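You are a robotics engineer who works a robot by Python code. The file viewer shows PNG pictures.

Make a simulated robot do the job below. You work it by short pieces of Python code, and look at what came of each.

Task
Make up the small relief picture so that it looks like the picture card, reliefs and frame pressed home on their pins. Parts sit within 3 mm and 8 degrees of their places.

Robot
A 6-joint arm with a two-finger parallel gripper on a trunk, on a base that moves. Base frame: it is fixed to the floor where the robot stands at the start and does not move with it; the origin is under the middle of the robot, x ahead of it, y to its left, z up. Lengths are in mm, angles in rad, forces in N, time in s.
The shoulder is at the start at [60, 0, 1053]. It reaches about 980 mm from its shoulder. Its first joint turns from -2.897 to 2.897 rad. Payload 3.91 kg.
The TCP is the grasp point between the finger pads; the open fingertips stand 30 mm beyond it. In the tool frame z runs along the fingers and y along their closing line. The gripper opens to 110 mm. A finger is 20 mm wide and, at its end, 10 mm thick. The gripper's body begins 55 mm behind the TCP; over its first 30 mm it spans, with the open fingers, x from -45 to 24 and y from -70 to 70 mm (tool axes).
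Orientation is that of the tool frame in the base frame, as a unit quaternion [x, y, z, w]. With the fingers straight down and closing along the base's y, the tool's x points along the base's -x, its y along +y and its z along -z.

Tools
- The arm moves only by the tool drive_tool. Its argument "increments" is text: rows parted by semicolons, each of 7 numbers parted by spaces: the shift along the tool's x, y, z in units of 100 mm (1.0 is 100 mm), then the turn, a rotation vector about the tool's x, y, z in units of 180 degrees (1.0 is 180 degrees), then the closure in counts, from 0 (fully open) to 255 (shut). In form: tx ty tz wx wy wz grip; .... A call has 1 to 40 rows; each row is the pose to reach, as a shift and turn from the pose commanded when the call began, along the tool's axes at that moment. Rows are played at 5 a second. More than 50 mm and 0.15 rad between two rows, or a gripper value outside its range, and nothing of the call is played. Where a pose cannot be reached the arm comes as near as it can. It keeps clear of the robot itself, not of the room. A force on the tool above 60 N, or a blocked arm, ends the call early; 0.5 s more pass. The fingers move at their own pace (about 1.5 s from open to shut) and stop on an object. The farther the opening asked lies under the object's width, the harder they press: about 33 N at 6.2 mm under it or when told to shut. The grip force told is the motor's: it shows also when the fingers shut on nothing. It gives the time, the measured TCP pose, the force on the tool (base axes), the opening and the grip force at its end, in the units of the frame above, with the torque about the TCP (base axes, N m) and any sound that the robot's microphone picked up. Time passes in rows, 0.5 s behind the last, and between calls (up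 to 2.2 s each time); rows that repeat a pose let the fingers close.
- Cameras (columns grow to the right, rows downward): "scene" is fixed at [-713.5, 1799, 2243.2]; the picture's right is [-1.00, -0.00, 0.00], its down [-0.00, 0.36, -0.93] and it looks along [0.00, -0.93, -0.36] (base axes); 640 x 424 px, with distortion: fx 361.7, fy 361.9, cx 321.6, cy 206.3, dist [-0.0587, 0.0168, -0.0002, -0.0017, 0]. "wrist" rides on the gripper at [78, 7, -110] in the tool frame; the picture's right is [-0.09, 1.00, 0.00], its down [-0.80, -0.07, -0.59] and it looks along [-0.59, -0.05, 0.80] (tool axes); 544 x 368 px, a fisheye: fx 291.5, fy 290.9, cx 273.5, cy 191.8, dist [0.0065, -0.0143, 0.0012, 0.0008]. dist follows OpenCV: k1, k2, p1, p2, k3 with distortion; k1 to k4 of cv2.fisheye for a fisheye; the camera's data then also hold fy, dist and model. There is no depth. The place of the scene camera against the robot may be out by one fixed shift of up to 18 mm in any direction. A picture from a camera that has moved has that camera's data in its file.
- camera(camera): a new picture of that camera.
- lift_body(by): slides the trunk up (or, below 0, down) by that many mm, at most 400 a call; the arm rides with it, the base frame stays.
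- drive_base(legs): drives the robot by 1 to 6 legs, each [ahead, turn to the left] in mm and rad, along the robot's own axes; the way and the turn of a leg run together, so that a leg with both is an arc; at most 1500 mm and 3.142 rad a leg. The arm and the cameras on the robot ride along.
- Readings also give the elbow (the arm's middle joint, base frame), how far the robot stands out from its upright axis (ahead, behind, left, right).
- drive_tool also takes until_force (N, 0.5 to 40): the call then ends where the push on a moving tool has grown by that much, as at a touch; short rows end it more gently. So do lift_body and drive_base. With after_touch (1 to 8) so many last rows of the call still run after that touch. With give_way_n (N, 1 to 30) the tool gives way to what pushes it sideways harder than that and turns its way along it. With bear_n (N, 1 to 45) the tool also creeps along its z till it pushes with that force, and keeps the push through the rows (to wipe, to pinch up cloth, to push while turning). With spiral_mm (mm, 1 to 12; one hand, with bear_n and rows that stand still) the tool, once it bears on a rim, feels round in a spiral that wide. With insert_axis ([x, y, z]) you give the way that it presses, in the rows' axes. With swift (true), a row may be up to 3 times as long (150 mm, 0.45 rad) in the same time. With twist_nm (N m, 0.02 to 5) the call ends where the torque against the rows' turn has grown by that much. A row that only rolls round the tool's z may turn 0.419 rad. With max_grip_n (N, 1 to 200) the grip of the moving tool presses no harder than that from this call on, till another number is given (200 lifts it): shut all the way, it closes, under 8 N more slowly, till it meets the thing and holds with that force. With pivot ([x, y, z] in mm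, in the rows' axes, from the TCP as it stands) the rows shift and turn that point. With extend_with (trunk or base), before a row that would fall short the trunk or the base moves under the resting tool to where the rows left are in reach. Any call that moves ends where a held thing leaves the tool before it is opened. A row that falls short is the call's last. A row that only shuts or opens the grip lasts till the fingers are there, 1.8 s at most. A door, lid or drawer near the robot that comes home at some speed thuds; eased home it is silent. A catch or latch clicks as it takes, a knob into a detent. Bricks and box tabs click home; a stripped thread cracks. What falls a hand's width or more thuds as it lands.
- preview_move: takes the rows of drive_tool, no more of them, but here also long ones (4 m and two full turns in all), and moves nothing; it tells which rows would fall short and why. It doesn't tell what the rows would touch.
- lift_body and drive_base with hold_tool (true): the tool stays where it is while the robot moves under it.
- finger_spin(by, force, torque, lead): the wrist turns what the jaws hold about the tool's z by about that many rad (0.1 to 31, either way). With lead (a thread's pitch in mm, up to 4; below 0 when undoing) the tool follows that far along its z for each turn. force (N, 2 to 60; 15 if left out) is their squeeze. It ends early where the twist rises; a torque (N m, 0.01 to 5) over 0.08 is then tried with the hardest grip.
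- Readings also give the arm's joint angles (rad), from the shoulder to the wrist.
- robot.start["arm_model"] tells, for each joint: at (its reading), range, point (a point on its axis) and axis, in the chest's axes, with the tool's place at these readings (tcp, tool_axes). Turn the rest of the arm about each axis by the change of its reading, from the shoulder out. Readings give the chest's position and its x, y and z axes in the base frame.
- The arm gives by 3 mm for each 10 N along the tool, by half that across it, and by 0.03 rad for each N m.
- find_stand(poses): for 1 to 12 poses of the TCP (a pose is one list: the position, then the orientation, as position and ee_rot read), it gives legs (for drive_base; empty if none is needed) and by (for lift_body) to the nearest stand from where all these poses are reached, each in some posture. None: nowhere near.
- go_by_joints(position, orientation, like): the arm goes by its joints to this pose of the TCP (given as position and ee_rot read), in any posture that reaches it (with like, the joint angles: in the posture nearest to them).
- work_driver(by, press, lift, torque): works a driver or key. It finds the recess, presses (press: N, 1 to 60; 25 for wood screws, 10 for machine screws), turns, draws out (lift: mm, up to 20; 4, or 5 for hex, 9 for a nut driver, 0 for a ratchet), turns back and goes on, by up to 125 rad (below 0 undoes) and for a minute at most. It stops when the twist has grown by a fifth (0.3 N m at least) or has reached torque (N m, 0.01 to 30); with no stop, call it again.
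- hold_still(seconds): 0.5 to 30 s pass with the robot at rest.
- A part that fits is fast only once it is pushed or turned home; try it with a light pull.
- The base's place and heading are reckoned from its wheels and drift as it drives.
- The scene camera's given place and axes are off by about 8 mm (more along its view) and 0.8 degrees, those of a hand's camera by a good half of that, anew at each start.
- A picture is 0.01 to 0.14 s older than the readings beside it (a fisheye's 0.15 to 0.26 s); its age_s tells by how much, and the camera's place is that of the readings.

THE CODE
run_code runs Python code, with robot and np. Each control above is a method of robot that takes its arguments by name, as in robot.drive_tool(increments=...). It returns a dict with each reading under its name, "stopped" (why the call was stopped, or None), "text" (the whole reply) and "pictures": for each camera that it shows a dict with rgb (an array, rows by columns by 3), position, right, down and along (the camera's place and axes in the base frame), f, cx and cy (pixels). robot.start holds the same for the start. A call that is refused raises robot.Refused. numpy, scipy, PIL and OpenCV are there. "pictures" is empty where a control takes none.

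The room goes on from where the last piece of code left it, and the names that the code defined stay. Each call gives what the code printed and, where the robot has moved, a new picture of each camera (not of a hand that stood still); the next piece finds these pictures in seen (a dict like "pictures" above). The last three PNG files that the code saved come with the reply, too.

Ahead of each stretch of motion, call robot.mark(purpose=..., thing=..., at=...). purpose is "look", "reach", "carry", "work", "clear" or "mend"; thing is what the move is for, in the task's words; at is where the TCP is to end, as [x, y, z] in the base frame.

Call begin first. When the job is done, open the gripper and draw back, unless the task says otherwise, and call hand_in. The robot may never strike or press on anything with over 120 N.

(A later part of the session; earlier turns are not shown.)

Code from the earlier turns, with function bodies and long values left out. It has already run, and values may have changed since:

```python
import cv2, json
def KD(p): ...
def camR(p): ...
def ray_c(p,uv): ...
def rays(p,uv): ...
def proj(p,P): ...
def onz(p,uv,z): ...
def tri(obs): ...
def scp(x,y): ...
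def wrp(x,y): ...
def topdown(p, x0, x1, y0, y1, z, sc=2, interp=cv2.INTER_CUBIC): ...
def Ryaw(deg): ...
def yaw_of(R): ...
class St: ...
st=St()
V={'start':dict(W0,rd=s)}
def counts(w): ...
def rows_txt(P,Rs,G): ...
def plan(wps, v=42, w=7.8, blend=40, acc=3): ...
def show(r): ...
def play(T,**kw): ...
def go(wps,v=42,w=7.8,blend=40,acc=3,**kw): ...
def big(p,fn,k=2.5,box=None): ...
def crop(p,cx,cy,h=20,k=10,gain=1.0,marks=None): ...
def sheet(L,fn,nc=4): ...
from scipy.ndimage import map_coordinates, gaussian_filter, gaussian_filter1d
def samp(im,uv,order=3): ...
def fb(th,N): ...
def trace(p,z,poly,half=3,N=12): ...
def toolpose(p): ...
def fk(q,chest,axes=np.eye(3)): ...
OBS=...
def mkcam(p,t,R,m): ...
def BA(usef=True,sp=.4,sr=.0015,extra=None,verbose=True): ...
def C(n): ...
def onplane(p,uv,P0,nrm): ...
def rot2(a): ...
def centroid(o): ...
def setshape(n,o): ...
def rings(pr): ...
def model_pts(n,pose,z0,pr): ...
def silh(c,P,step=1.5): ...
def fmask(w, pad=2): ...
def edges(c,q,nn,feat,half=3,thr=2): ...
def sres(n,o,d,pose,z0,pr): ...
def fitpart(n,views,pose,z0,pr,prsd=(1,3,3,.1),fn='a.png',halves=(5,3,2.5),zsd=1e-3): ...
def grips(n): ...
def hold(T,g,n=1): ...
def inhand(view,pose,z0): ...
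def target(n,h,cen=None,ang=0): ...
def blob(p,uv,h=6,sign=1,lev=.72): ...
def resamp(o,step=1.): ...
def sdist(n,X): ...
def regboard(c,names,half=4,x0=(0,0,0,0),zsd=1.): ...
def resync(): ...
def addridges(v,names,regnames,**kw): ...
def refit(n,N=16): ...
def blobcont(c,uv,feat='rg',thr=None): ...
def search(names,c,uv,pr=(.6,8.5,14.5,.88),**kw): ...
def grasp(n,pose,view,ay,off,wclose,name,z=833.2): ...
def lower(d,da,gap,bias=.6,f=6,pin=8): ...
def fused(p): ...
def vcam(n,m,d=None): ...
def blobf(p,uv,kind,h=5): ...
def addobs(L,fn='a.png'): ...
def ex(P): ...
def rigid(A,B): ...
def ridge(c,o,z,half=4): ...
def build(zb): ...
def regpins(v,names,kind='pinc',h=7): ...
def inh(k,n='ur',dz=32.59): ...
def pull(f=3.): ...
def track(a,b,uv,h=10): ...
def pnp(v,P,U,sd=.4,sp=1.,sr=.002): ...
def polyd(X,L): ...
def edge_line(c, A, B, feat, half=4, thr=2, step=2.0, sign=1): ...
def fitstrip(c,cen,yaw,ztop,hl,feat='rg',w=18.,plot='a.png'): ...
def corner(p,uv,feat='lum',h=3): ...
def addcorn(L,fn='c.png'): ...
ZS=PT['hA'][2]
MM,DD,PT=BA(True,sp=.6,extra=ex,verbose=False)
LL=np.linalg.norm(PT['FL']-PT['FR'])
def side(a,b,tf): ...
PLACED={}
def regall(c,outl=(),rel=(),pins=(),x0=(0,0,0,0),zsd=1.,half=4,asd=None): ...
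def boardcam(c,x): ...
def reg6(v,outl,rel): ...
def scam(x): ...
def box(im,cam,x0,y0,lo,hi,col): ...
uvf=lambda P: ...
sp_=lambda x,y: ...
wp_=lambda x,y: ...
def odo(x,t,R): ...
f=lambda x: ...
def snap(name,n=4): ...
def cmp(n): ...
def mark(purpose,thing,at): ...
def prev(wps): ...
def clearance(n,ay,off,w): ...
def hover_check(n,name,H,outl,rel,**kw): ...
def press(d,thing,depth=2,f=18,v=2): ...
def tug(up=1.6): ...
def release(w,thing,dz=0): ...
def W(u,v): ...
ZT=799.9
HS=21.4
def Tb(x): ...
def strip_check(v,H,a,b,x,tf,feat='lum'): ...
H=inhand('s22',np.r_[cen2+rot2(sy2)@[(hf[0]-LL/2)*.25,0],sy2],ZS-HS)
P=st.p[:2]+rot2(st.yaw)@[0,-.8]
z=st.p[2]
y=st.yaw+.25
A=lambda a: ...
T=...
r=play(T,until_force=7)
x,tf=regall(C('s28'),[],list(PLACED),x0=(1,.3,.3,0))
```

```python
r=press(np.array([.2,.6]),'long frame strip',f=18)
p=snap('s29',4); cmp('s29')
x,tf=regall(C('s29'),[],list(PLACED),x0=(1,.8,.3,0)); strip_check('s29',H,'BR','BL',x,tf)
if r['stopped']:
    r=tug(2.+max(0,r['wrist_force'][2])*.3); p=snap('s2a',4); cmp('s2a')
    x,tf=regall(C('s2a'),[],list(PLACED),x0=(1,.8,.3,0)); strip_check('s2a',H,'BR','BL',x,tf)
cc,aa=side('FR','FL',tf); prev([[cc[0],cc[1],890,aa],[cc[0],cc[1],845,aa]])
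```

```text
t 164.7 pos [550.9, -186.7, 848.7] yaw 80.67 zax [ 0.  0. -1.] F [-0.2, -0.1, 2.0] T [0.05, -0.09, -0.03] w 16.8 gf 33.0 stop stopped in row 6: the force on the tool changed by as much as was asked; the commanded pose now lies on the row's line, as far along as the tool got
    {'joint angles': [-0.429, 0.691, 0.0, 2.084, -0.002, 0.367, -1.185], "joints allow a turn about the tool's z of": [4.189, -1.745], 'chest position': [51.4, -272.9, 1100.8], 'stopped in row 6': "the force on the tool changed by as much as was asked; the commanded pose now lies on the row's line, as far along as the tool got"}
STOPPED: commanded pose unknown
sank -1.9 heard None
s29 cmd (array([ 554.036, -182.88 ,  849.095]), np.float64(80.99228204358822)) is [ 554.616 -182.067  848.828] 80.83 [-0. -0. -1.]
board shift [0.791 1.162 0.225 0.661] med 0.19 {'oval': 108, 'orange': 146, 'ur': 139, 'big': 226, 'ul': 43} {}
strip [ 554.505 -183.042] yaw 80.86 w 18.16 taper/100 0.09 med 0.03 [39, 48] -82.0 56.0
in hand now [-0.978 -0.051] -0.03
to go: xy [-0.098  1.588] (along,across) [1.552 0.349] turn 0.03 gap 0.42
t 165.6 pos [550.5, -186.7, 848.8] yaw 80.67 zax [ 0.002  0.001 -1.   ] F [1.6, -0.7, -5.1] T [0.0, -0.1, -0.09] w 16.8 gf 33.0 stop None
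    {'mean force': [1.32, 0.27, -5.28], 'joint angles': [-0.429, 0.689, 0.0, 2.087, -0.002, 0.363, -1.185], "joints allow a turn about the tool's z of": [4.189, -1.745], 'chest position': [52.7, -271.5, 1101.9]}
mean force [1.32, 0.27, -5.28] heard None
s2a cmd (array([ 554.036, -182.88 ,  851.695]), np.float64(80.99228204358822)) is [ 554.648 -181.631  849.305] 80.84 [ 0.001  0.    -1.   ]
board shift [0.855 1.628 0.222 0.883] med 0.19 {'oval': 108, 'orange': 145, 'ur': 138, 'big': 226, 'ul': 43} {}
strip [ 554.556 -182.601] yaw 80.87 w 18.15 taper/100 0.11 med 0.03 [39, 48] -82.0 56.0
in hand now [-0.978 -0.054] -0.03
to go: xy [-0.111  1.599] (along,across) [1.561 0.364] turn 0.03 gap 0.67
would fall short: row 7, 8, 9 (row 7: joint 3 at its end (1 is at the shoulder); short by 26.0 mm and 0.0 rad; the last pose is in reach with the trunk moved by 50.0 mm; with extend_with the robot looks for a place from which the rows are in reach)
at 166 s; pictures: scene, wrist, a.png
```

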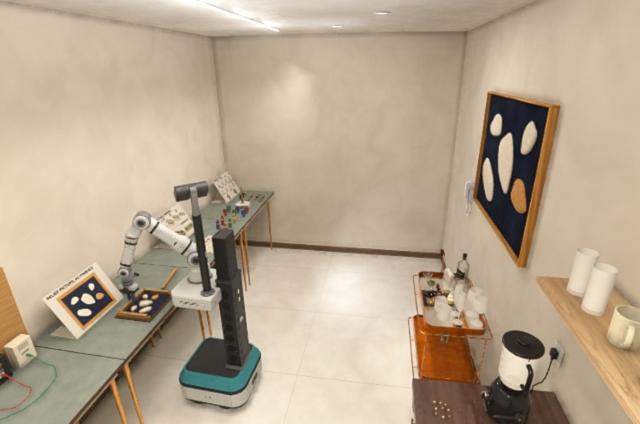

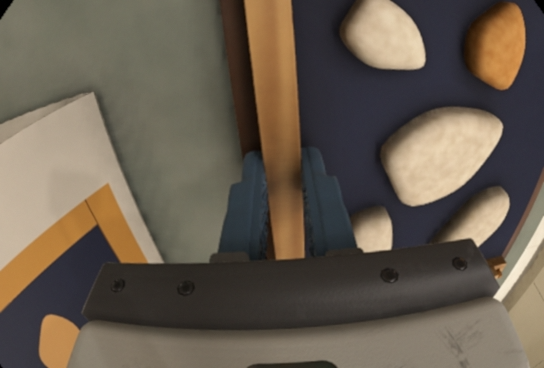

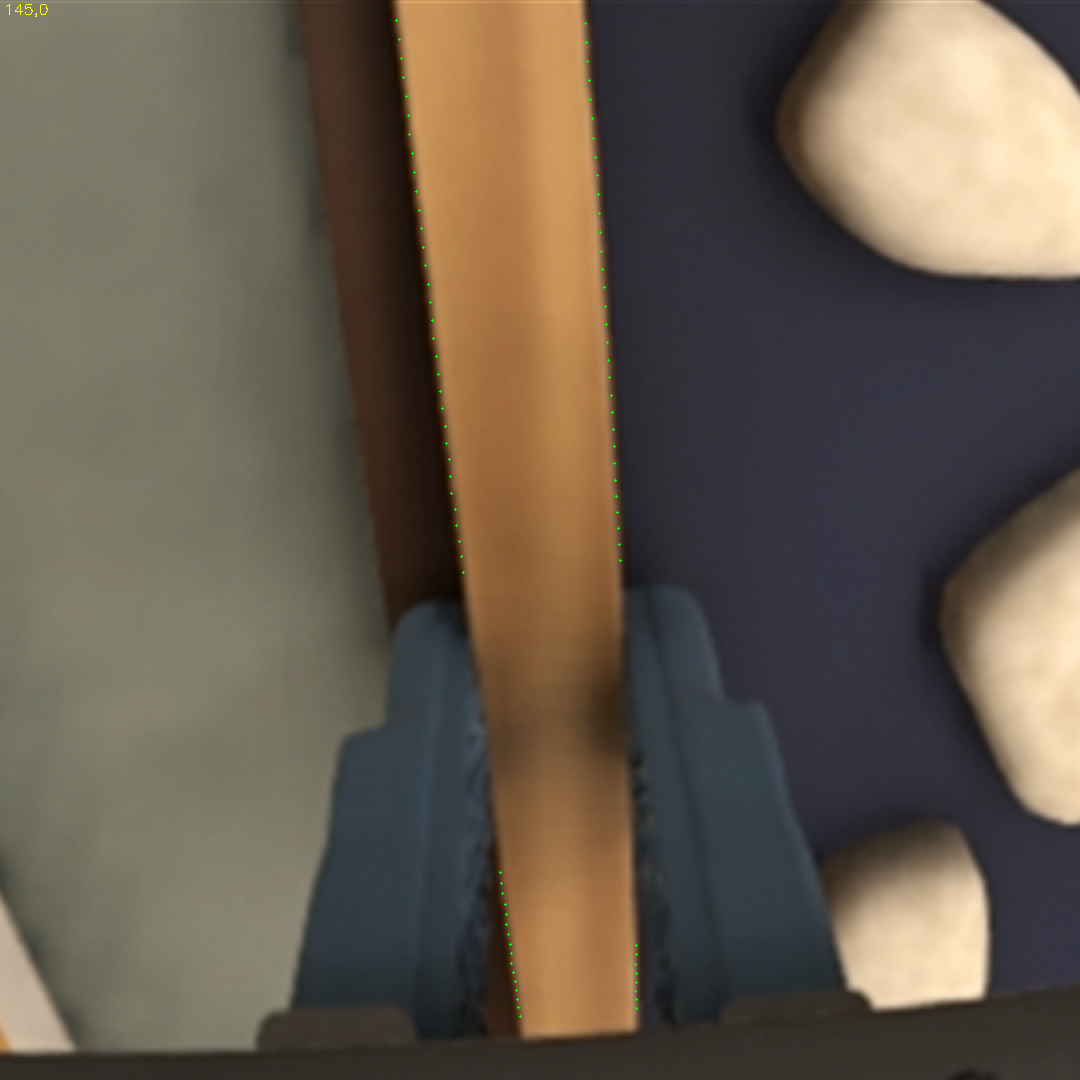

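```python
r=release(40,'long frame strip',dz=-1.5)
g=(PT['hA'][:2]+PT['hB'][:2])/2+[.8,.5]; gy=np.degrees(np.arctan2(*(PT['hA']-PT['hB'])[1::-1]))
h=g+rot2(-11.8)@[60,0]
mark('reach','second long frame strip',[g[0],g[1],838])
r=go([[st.p[0],st.p[1],900,st.yaw],[h[0],h[1],908,gy]],blend=30)
pa=snap('s10',6); cmp('s10'); ra=r
r=robot.drive_base(legs=[[-60,0]]); show(r); st.last=r; print(ra['robot x, y, heading'],r['robot x, y, heading'])
p=snap('s11',8); cmp('s11'); big(p,'b.png')
st.p=st.p+np.r_[(p['fused'][0]-pa['fused'][0])[:2],0]; st.yaw+=yaw_of(p['fused'][1])-yaw_of(pa['fused'][1]); st.R=Ryaw(st.yaw); print(st.p,st.yaw)
cen,sy,w=fitstrip(C('s11'),g,gy,ZS,120)
```

```text
t 166.5 pos [550.7, -186.7, 848.7] yaw 80.67 zax [ 0.  0. -1.] F [-0.8, 0.9, -0.5] T [0.0, -0.02, -0.01] w 40.1 gf 0.2 stop None
    {'joint angles': [-0.429, 0.691, 0.0, 2.086, -0.002, 0.365, -1.185], "joints allow a turn about the tool's z of": [4.189, -1.745], 'chest position': [52.3, -271.6, 1102.0]}
t 169.4 pos [469.4, -494.7, 907.6] yaw 89.35 zax [ 0.003 -0.    -1.   ] F [0.7, 0.0, -0.8] T [-0.02, -0.01, 0.01] w 40.1 gf 0.0 stop None
    {'joint angles': [0.321, 0.51, 0.0, 2.203, 0.002, 0.428, -2.093], "joints allow a turn about the tool's z of": [5.061, -0.873], 'chest position': [52.2, -271.5, 1101.9]}
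s10 cmd (array([ 476.281, -492.07 ,  908.   ]), np.float64(89.79446093978804)) is [ 475.184 -491.025  907.109] 89.69 [ 0.001  0.001 -1.   ]
t 170.6 pos [410.4, -483.4, 908.0] yaw 89.35 zax [ 0.003 -0.    -1.   ] F [0.0, 0.0, 0.8] T [0.01, -0.03, -0.02] w 40.1 gf 0.0 stop None
    {'joint angles': [0.321, 0.511, 0.0, 2.201, 0.0, 0.428, -2.091], 'chest position': [-7.9, -258.6, 1102.6]}
[50.4, -271.8, -0.211] [-10.3, -256.3, -0.212]
s11 cmd (array([ 476.281, -492.07 ,  908.   ]), np.float64(89.79446093978804)) is [ 415.875 -479.52   907.584] 89.67 [ 0.002  0.    -1.   ]
[ 416.972 -480.566  908.   ] 89.77235080221674
strip [ 416.552 -479.797] yaw 89.88 w 18.50 taper/100 0.09 med 0.06 [101, 103] -84.0 120.0
at 171 s; pictures: scene, wrist, b.png, a.png
```

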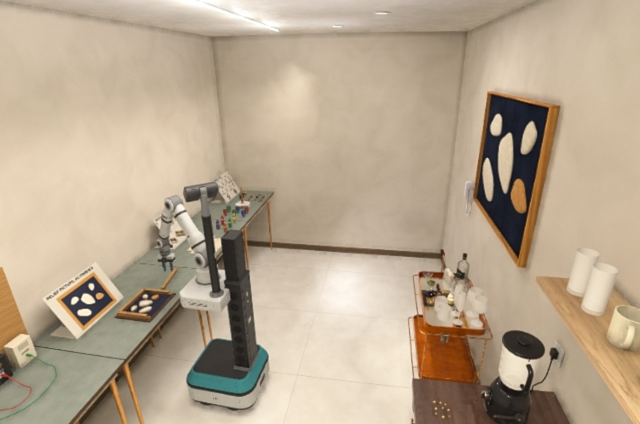

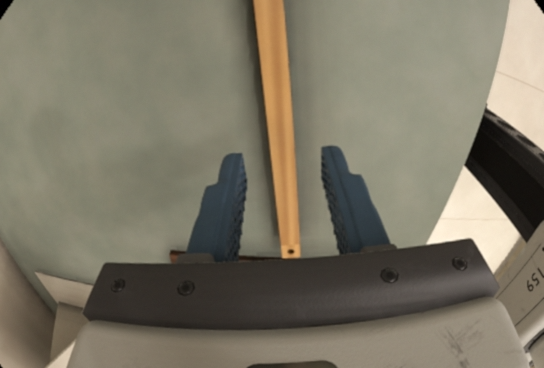

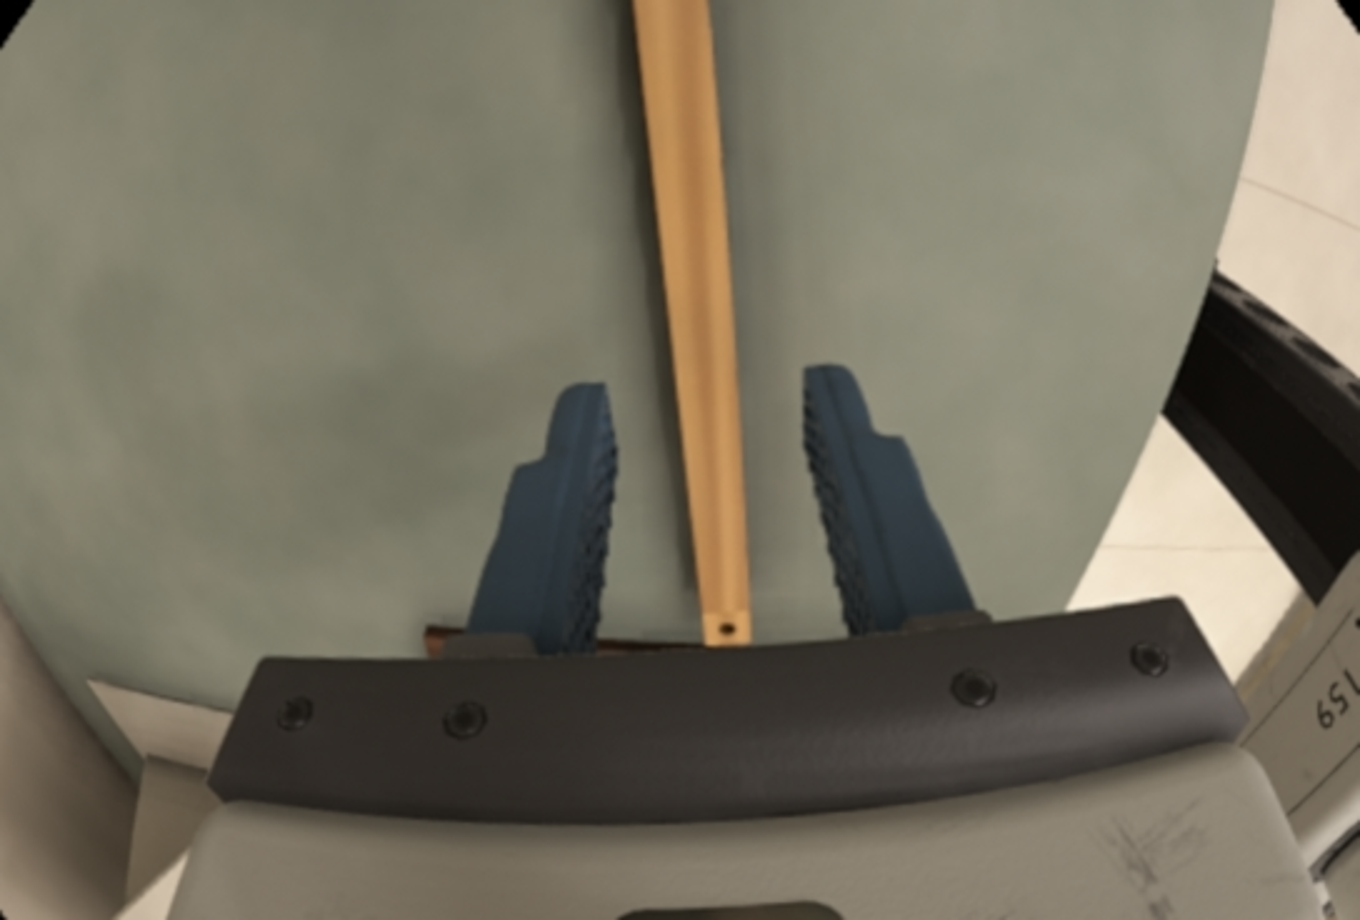

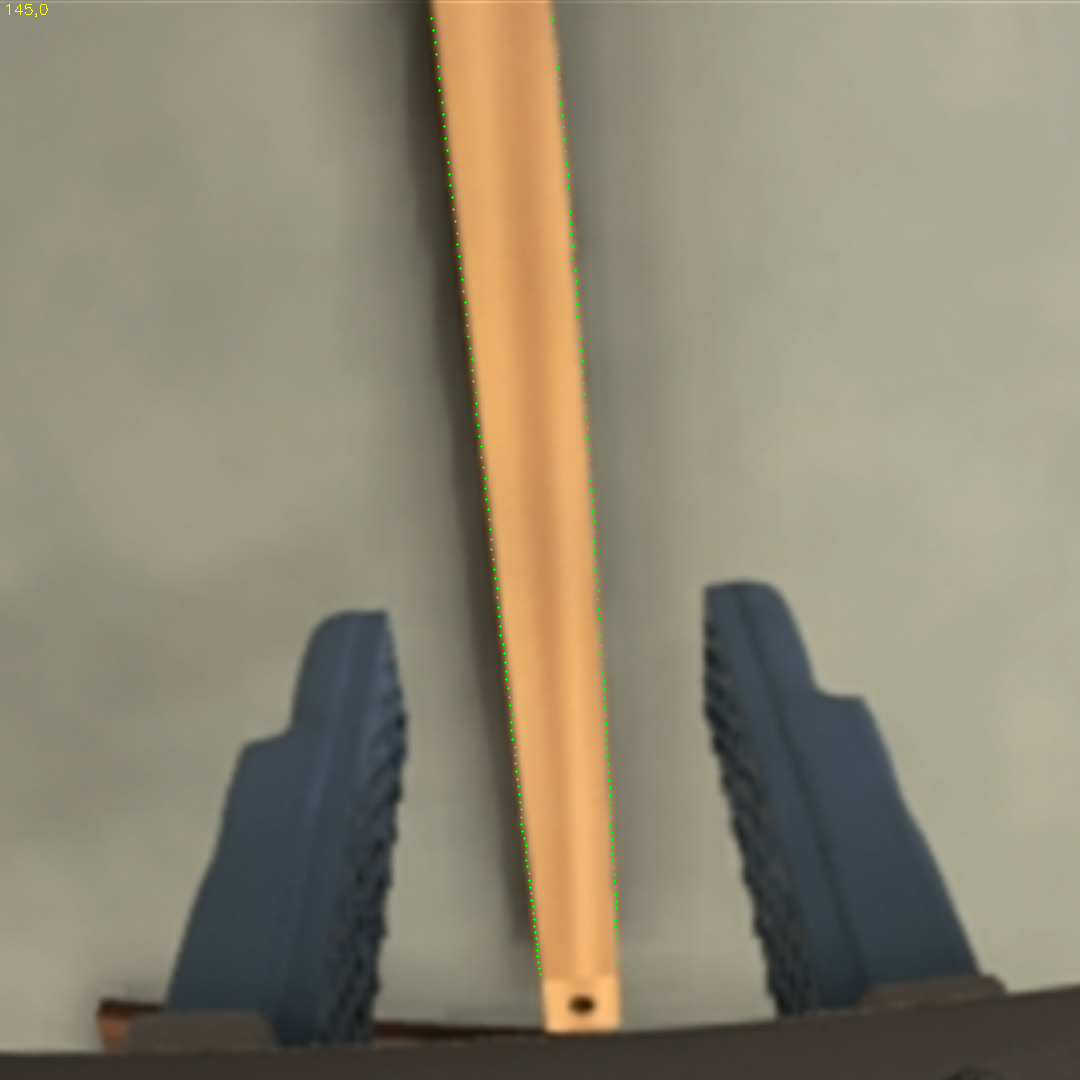

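```python
c=C('s11'); hf=((onz(c,blobf(c,wrp(727,629),'hole',5),ZS)[0,:2]-cen)@rot2(sy)); print('far hole',hf,'-> centre',hf[0]-LL/2)
t,R=c['tool']; g=cen+(st.p[:2]-t[:2])*.6+rot2(sy)@[np.clip(hf[0]-LL/2,-3,3)*.6,0]
r=play(hold(plan([[g[0],g[1],838.5,sy]],v=24,acc=2),counts(5)))
p=snap('s12',16); cmp('s12'); big(p,'c.png')
cen2,sy2,w=fitstrip(C('s12'),cen,sy,ZS,90,plot=None); t,R=C('s12')['tool']; print('tool',(t[:2]-cen2)@rot2(sy2))
def tex(v,box=(440,600,-590,-400),sc=2):
    c=dict(C(v)); m=dict(c); m['rgb']=(1-fmask(c['rd']['width'],10)).astype(np.float32); m['rgb'][:3]=0; m['rgb'][:,:3]=0; m['rgb'][:,-3:]=0
    im=c['rgb'].astype(np.float32); bad=cv2.dilate(((im[...,0]-im[...,1])>8).astype(np.uint8),np.ones((25,25),np.uint8)); m['rgb']*=1-bad
    c['rgb']=np.log(im.mean(2)+1); I=topdown(c,*box,ZT,sc); M=(topdown(m,*box,ZT,sc,cv2.INTER_LINEAR)>.99).astype(float)
    G=lambda s_:gaussian_filter(I*M,s_*sc)/(gaussian_filter(M,s_*sc)+1e-6)
    return (G(1.2)-G(6))*M,M
TX={v:tex(v) for v in('s12','s11','s10','m1','or1','ov1')}
sheet([np.repeat(np.clip(128+T_[0]*9000,0,255).astype(np.uint8)[...,None],3,2) for T_ in TX.values()],'a.png',3)
```

```text
far hole [131.942   0.226] -> centre 2.252536055570914
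t 173.1 pos [409.7, -482.6, 838.3] yaw 89.19 zax [ 0.  0. -1.] F [-0.1, 0.0, 0.0] T [0.0, -0.01, -0.05] w 17.2 gf 32.7 stop None
    {'joint angles': [0.319, 0.681, 0.0, 2.192, 0.0, 0.269, -2.087], "joints allow a turn about the tool's z of": [5.061, -0.873], 'chest position': [-7.5, -258.7, 1102.5]}
s12 cmd (array([ 417.213, -479.072,  838.5  ]), np.float64(89.88021189182595)) is [ 415.146 -478.513  837.978] 89.60 [-0.  0. -1.]
strip [ 415.219 -479.794] yaw 89.67 w 18.32 taper/100 0.15 med 0.04 [44, 49] -82.0 58.0
tool [1.281 0.081]
at 173 s; pictures: scene, wrist, c.png, a.png
```

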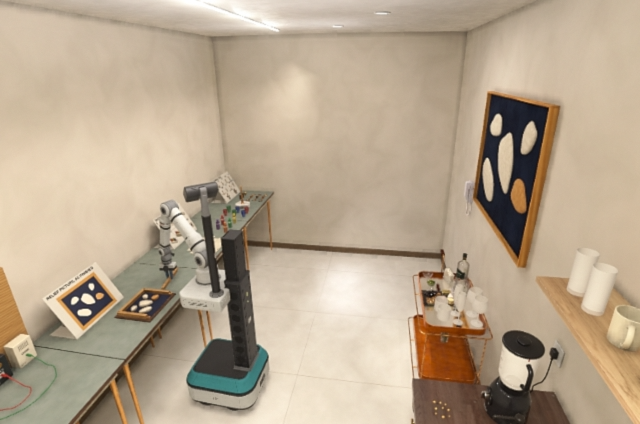

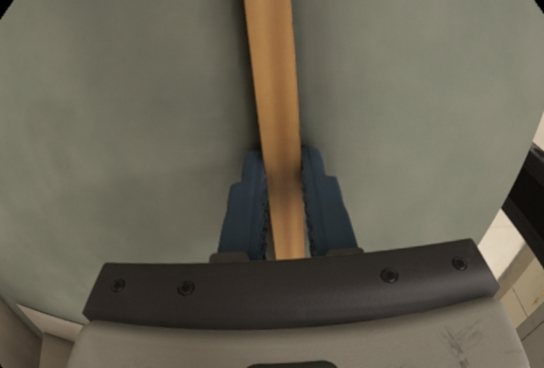

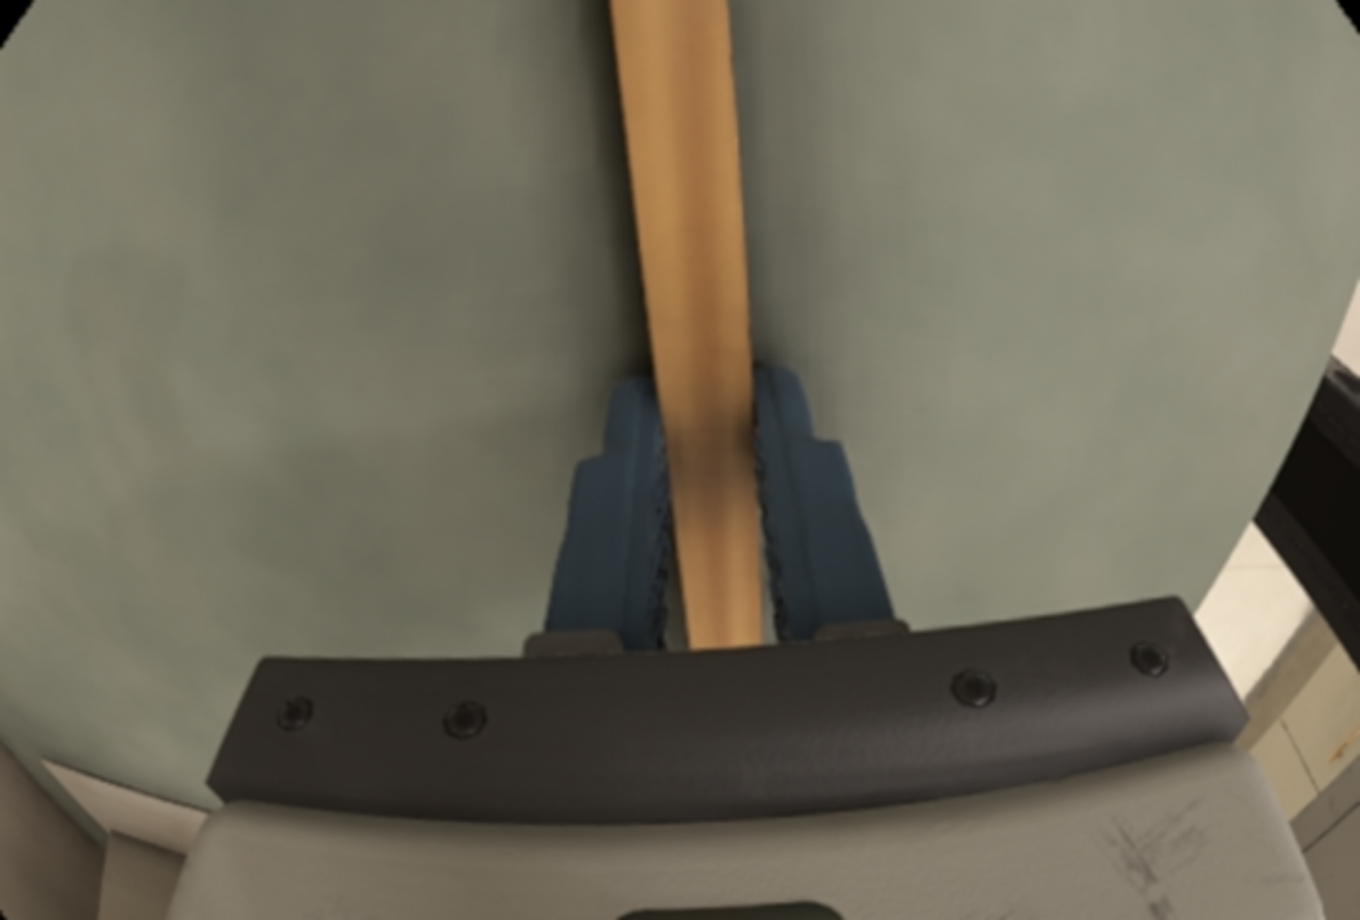

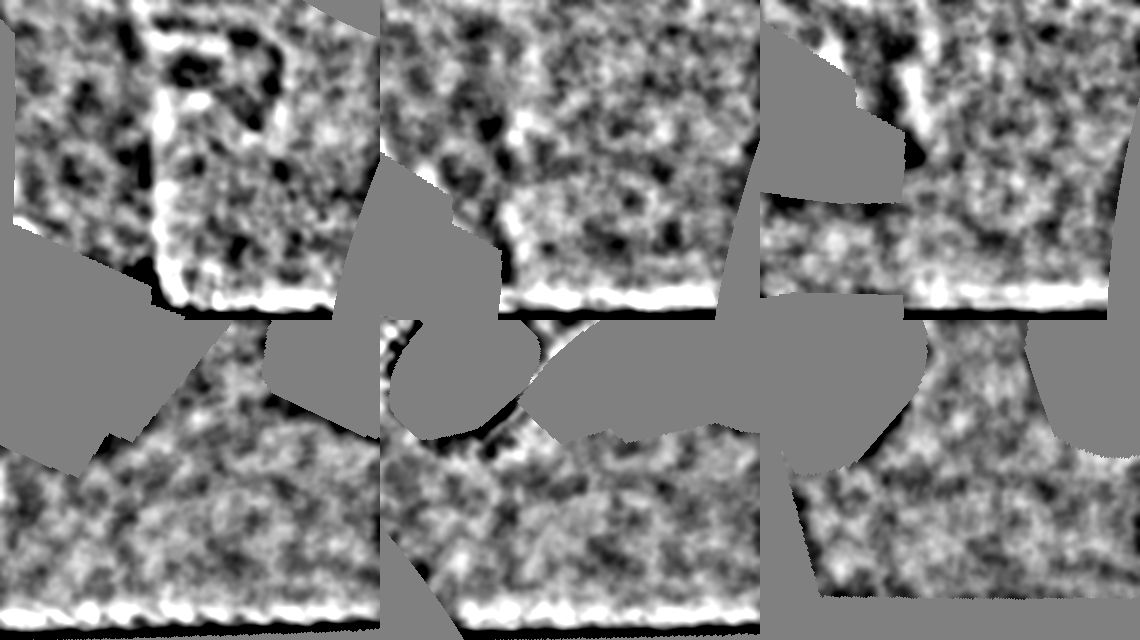

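```python
def texc(v,box,sc=2):
    c=dict(C(v)); m=dict(c); m['rgb']=(1-fmask(c['rd']['width'],14)).astype(np.float32); m['rgb'][:8]=0; m['rgb'][:,:8]=0; m['rgb'][:,-8:]=0
    im=c['rgb'].astype(np.float32); bad=cv2.dilate(((im[...,0]-im[...,1])>8).astype(np.uint8),np.ones((25,25),np.uint8)); m['rgb']*=1-bad
    c['rgb']=np.log(im.mean(2)+1); I=topdown(c,*box,ZT,sc); M=(topdown(m,*box,ZT,sc,cv2.INTER_LINEAR)>.99).astype(float)
    G=lambda s_:gaussian_filter(I*M,s_*sc)/(gaussian_filter(M,s_*sc)+1e-6)
    J=np.gradient(G(1.3)-G(7),axis=1); M=cv2.erode(M,np.ones((13,13)),borderValue=0); J=np.tanh(J/(2*1.48*np.median(np.abs(J[M>0]))+1e-9)) if M.any() else J
    return J*M,M
def shift(a,b):
    (A,Ma),(B,Mb)=a,b; S=np.zeros((25,25))
    for i in range(-12,13):
        for j in range(-12,13):
            Bs=np.roll(B,(i,j),(0,1)); Ms=np.roll(Mb,(i,j),(0,1))*Ma; S[i+12,j+12]=(A*Bs).sum()/np.sqrt((A*A*Ms).sum()*(Bs*Bs*Ms).sum()+1e-9)
    i,j=np.unravel_index(S[1:-1,1:-1].argmax(),(23,23)); i+=1;j+=1; dj=.5*(S[i,j-1]-S[i,j+1])/(S[i,j-1]-2*S[i,j]+S[i,j+1]-1e-12)
    return -(i-12)/2,-(j+dj-12)/2,S[i,j],int((Ma*Mb).sum()/4)
cy={'s11':cen[1]+hf[0]-LL/2}
cy['ov1']=onz(C('ov1'),[OBS['hA']['ov1'][:2],OBS['hB']['ov1'][:2]],ZS)[:,1].mean(); cy['start']=onz(C('start'),[OBS['hA']['start'][:2],OBS['hB']['start'][:2]],ZS)[:,1].mean()
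cy['or1']=onz(C('or1'),OBS['hB']['or1'][:2],ZS)[0,1]+LL/2; cy['m1']=onz(C('m1'),blobf(V['m1'],wrp(98,361),'hole'),ZS)[0,1]+LL/2
cy['bg1']=onz(C('bg1'),blobf(V['bg1'],wrp(1281,157),'hole',6),ZS)[0,1]+LL/2; cy['s33']=onz(C('s33'),blobf(V['s33'],wrp(466,362),'hole',8),ZS)[0,1]-LL/2
for box in((290,395,-570,-400),(450,540,-570,-400)):
    a_=texc('s12',box)
    for v in cy:
        dx,dy,q,n=shift(a_,texc(v,box))
        if n>1200: print(box[0],v,'dx %.1f dy %.2f ncc %.2f area %d -> centre ahead of tool %.2f'%(dx,dy,q,n,cy[v]+dy-t[1]))
print('by readings',cy['s11']-t[1])
```

```text
290 s11 dx 1.0 dy -0.29 ncc 0.80 area 10385 -> centre ahead of tool 0.68
290 ov1 dx 1.0 dy 2.09 ncc 0.38 area 4634 -> centre ahead of tool 0.31
290 start dx 0.5 dy 1.29 ncc 0.43 area 6862 -> centre ahead of tool -0.49
290 m1 dx -0.5 dy 1.16 ncc 0.68 area 3562 -> centre ahead of tool -0.53
290 s33 dx -1.0 dy 0.50 ncc 0.61 area 6756 -> centre ahead of tool -1.06
450 s11 dx 0.0 dy -0.57 ncc 0.32 area 9897 -> centre ahead of tool 0.40
450 ov1 dx 0.5 dy 1.70 ncc 0.49 area 9037 -> centre ahead of tool -0.08
450 or1 dx 0.0 dy 1.48 ncc 0.50 area 10848 -> centre ahead of tool -0.14
450 m1 dx 0.0 dy 1.24 ncc 0.50 area 10263 -> centre ahead of tool -0.46
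450 bg1 dx -2.5 dy 2.10 ncc 0.47 area 2396 -> centre ahead of tool 0.80
450 s33 dx 0.0 dy 0.24 ncc 0.43 area 6823 -> centre ahead of tool -1.32
by readings 0.9683899254329731
at 173 s; pictures: none, as the robot has not moved
```

```python
H=inhand('s12',np.r_[cen2+rot2(sy2)@[1.28-.25,0],sy2],ZS-HS); print(H)
cc,aa=side('FR','FL',Tb([0,1.8,.25])); tg=target(None,H,cc,aa); print(tg)
tg[:2]+=[1.5,-.6]
wps=[[st.p[0],st.p[1],895,st.yaw],[tg[0],tg[1],895,tg[3]],[tg[0],tg[1],872,tg[3]]]
prev(wps)
mark('carry','second long frame strip',tg)
r=go(wps,blend=16)
p=snap('s13',8); cmp('s13'); big(p,'b.png')
x,tf=regall(C('s13'),[],list(PLACED),x0=(0,1.8,.25,0),half=6); d,da,gap=strip_check('s13',H,'FR','FL',x,tf)
```

```text
{'off': array([-0.251, -0.081]), 'dy': np.float64(-0.0744980533264652), 'dz': np.float64(38.30650687638865)}
[ 352.911 -148.546  848.842   80.845]
every row is in reach
t 176.2 pos [349.9, -151.7, 871.2] yaw 80.51 zax [-0.003 -0.003 -1.   ] F [-0.5, -0.4, -1.4] T [-0.01, 0.04, 0.01] w 17.1 gf 32.7 stop None
    {'joint angles': [-0.597, 0.501, 0.0, 2.475, -0.021, 0.169, -0.997], "joints allow a turn about the tool's z of": [4.014, -1.92], 'chest position': [-7.5, -258.6, 1102.6]}
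s13 cmd (array([ 354.411, -149.146,  872.   ]), np.float64(80.84499292060028)) is [ 353.239 -147.851  871.282] 80.76 [-0.002 -0.004 -1.   ]
board shift [0.866 1.146 0.042 0.271] med 0.26 {'oval': 64, 'orange': 160, 'ur': 110, 'big': 192, 'ul': 100} {}
strip [ 353.32  -148.178] yaw 80.81 w 18.10 taper/100 -0.00 med 0.04 [47, 49] -82.0 58.0
in hand now [-0.251 -0.148] -0.06
to go: xy [ 0.584 -0.831] (along,across) [-0.727 -0.71 ] turn -0.10 gap 22.17
at 176 s; pictures: scene, wrist, b.png, a.png
```

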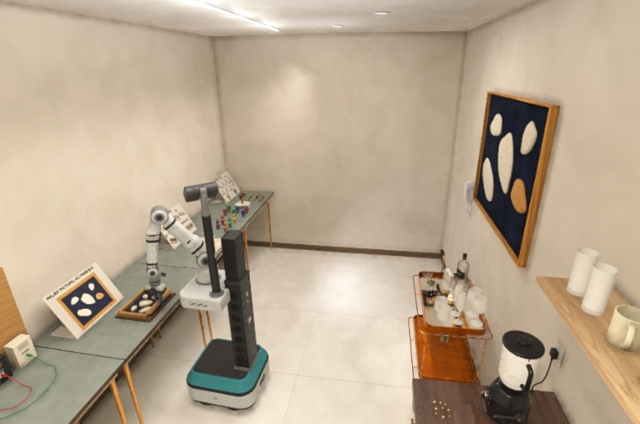

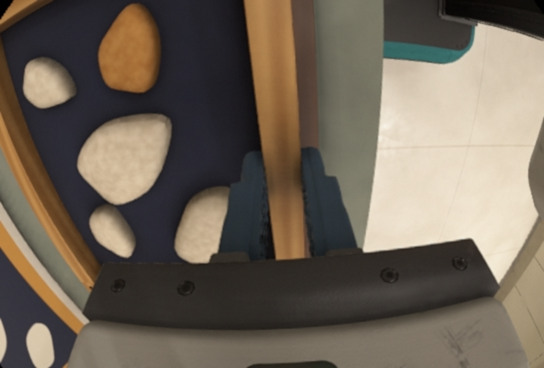

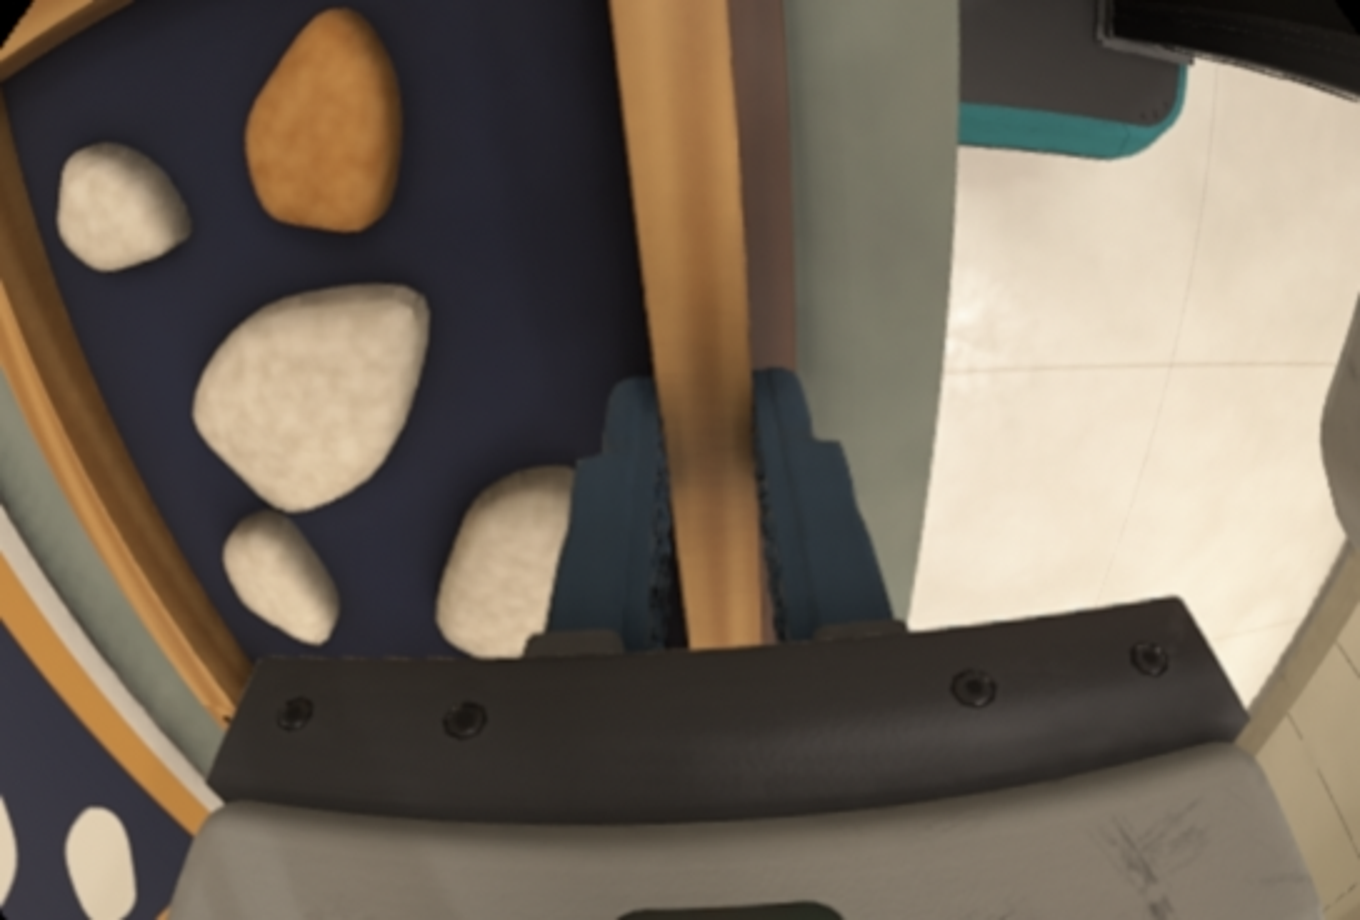

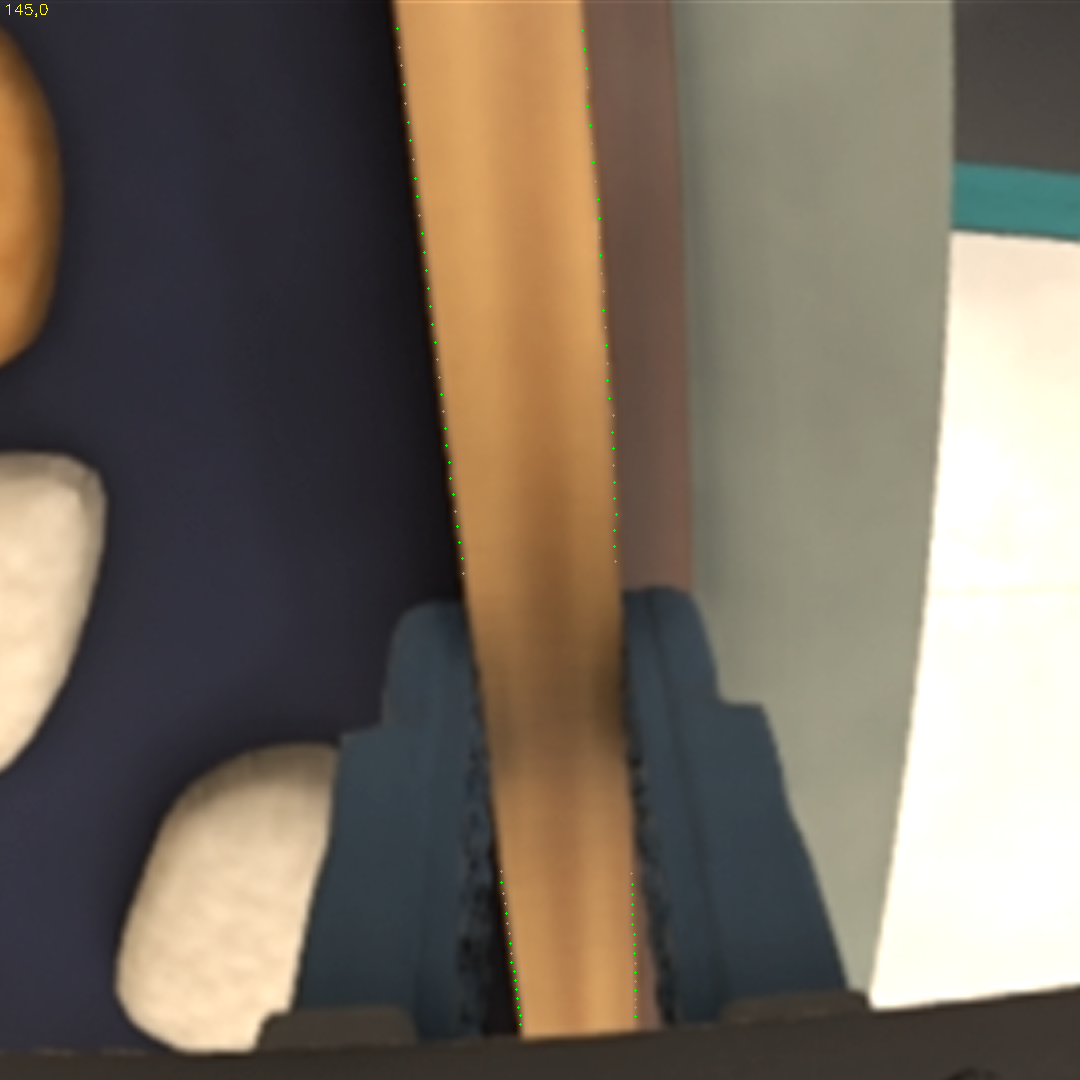

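```python
r=lower(rot2(st.yaw)@[-.85,-.2],0,gap-1,bias=0,f=5,pin=13)
p=snap('s14',6); cmp('s14')
x,tf=regall(C('s14'),[],list(PLACED),x0=(.8,1.2,.1,0)); d,da,gap=strip_check('s14',H,'FR','FL',x,tf,'rb')
```

```text
t 178.2 pos [350.9, -151.7, 855.7] yaw 80.59 zax [-0.002 -0.01  -1.   ] F [0.2, 1.7, 1.5] T [-0.24, 0.04, -0.01] w 17.1 gf 32.8 stop stopped in row 8: the force on the tool changed by as much as was asked; the commanded pose now lies on the row's line, as far along as the tool got
    {'joint angles': [-0.593, 0.552, 0.0, 2.468, -0.065, 0.129, -0.958], "joints allow a turn about the tool's z of": [4.014, -2.094], 'chest position': [-7.6, -258.5, 1102.5], 'stopped in row 8': "the force on the tool changed by as much as was asked; the commanded pose now lies on the row's line, as far along as the tool got"}
STOPPED: commanded pose unknown
s14 cmd (array([ 354.474, -150.017,  855.819]), np.float64(80.84499292060028)) is [ 354.409 -149.392  855.552] 80.84 [-0.003 -0.011 -1.   ]
board shift [ 0.975  1.136 -0.003  0.181] med 0.23 {'oval': 51, 'orange': 173, 'ur': 116, 'big': 200, 'ul': 71} {}
strip [ 354.47 -149.81] yaw 80.89 w 18.30 taper/100 -0.43 med 0.04 [42, 47] -82.0 56.0
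in hand now [-0.251 -0.141] -0.05
to go: xy [-0.424  1.001] (along,across) [0.92  0.578] turn -0.23 gap 6.53
at 178 s; pictures: scene, wrist, a.png
```

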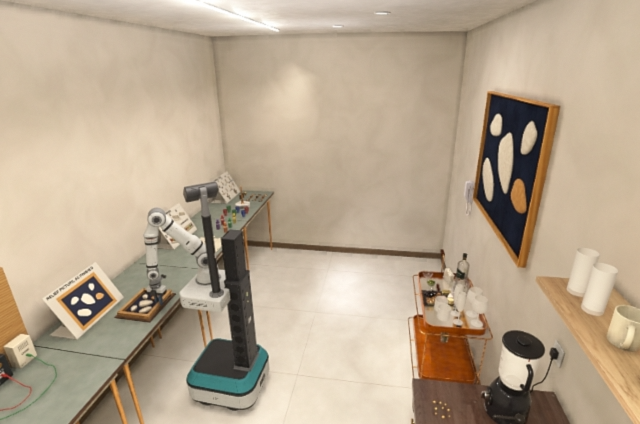

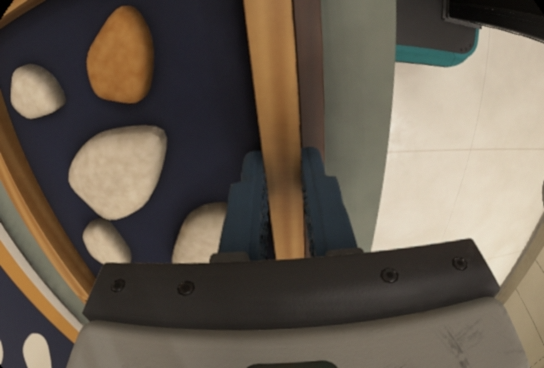

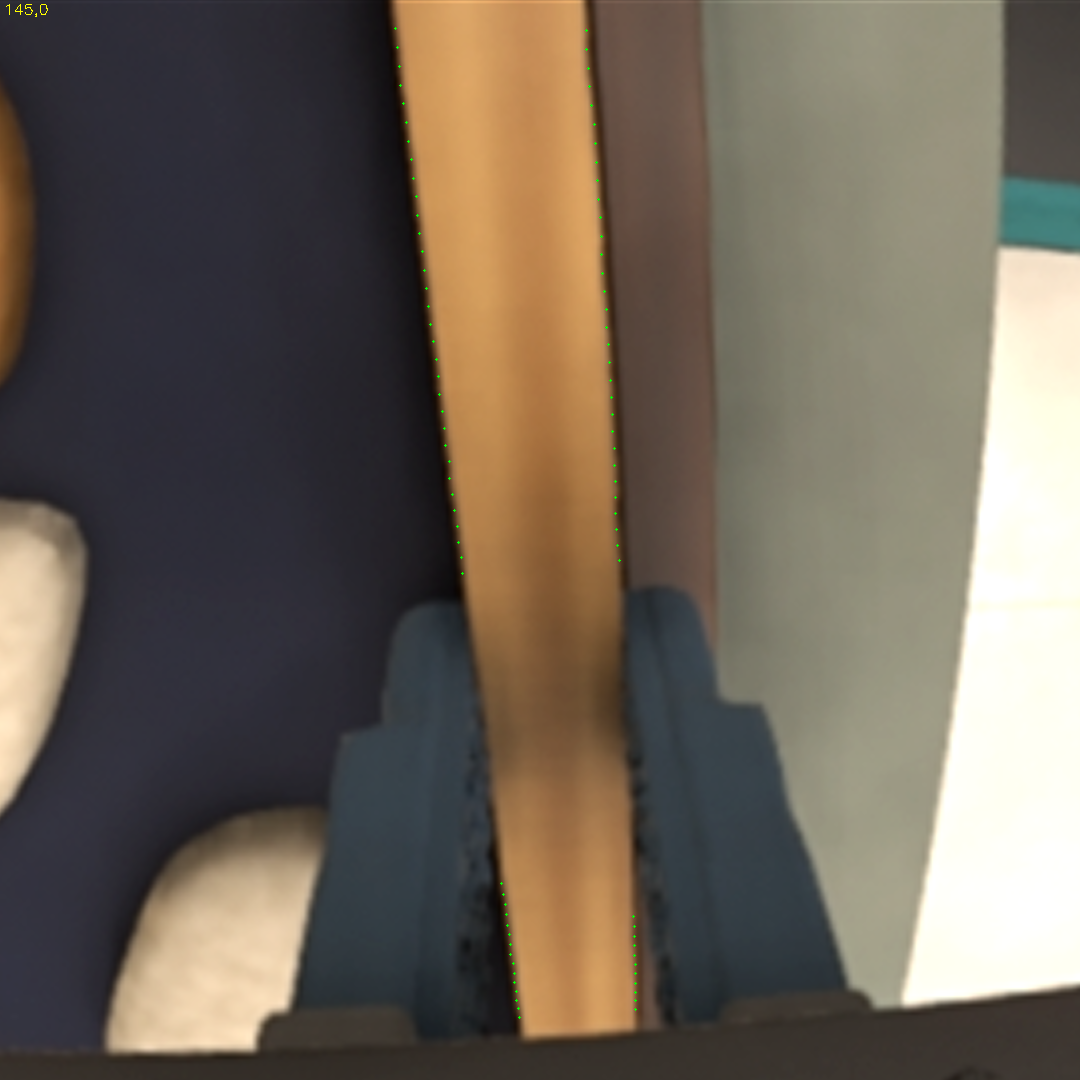

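```python
z=st.p[2]; y0=st.yaw; A=lambda f:st.p[:2]+rot2(st.yaw)@[.8*f,.8*f]
T=np.array([[*A(.5),z+.5,y0-.15,st.g],[*A(1),z+.5,y0-.3,st.g]]+[[*A(1),zz,y0-.3,st.g] for zz in z-np.arange(.5,9.6,1.5)])
r=play(T,until_force=8)
if r['stopped']: print(resync())
p=snap('s15',6); cmp('s15')
x,tf=regall(C('s15'),[],list(PLACED),x0=(.8,1.2,.1,0)); d,da,gap=strip_check('s15',H,'FR','FL',x,tf,'rb')
```

```text
t 180.2 pos [350.0, -152.4, 853.7] yaw 80.18 zax [ 0.002  0.004 -1.   ] F [0.1, 0.3, -0.1] T [0.11, -0.01, 0.05] w 17.1 gf 32.9 stop stopped in row 7: the force on the tool changed by as much as was asked; the commanded pose now lies on the row's line, as far along as the tool got
    {'joint angles': [-0.588, 0.557, 0.0, 2.475, 0.044, 0.105, -1.063], "joints allow a turn about the tool's z of": [4.014, -2.094], 'chest position': [-7.6, -258.8, 1102.5], 'stopped in row 7': "the force on the tool changed by as much as was asked; the commanded pose now lies on the row's line, as far along as the tool got"}
STOPPED: commanded pose unknown
853.7724192894492
s15 cmd (array([ 353.811, -149.1  ,  853.772]), np.float64(80.54499292060028)) is [ 353.375 -149.038  853.506] 80.42 [ 0.001  0.006 -1.   ]
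board shift [0.939 1.261 0.001 0.644] med 0.23 {'oval': 50, 'orange': 176, 'ur': 116, 'big': 200, 'ul': 69} {}
strip [ 353.459 -149.216] yaw 80.50 w 18.36 taper/100 -0.10 med 0.03 [43, 48] -82.0 58.0
in hand now [-0.251 -0.107] -0.08
to go: xy [0.467 0.19 ] (along,across) [ 0.265 -0.428] turn 0.17 gap 4.02
at 180 s; pictures: scene, wrist, a.png
```

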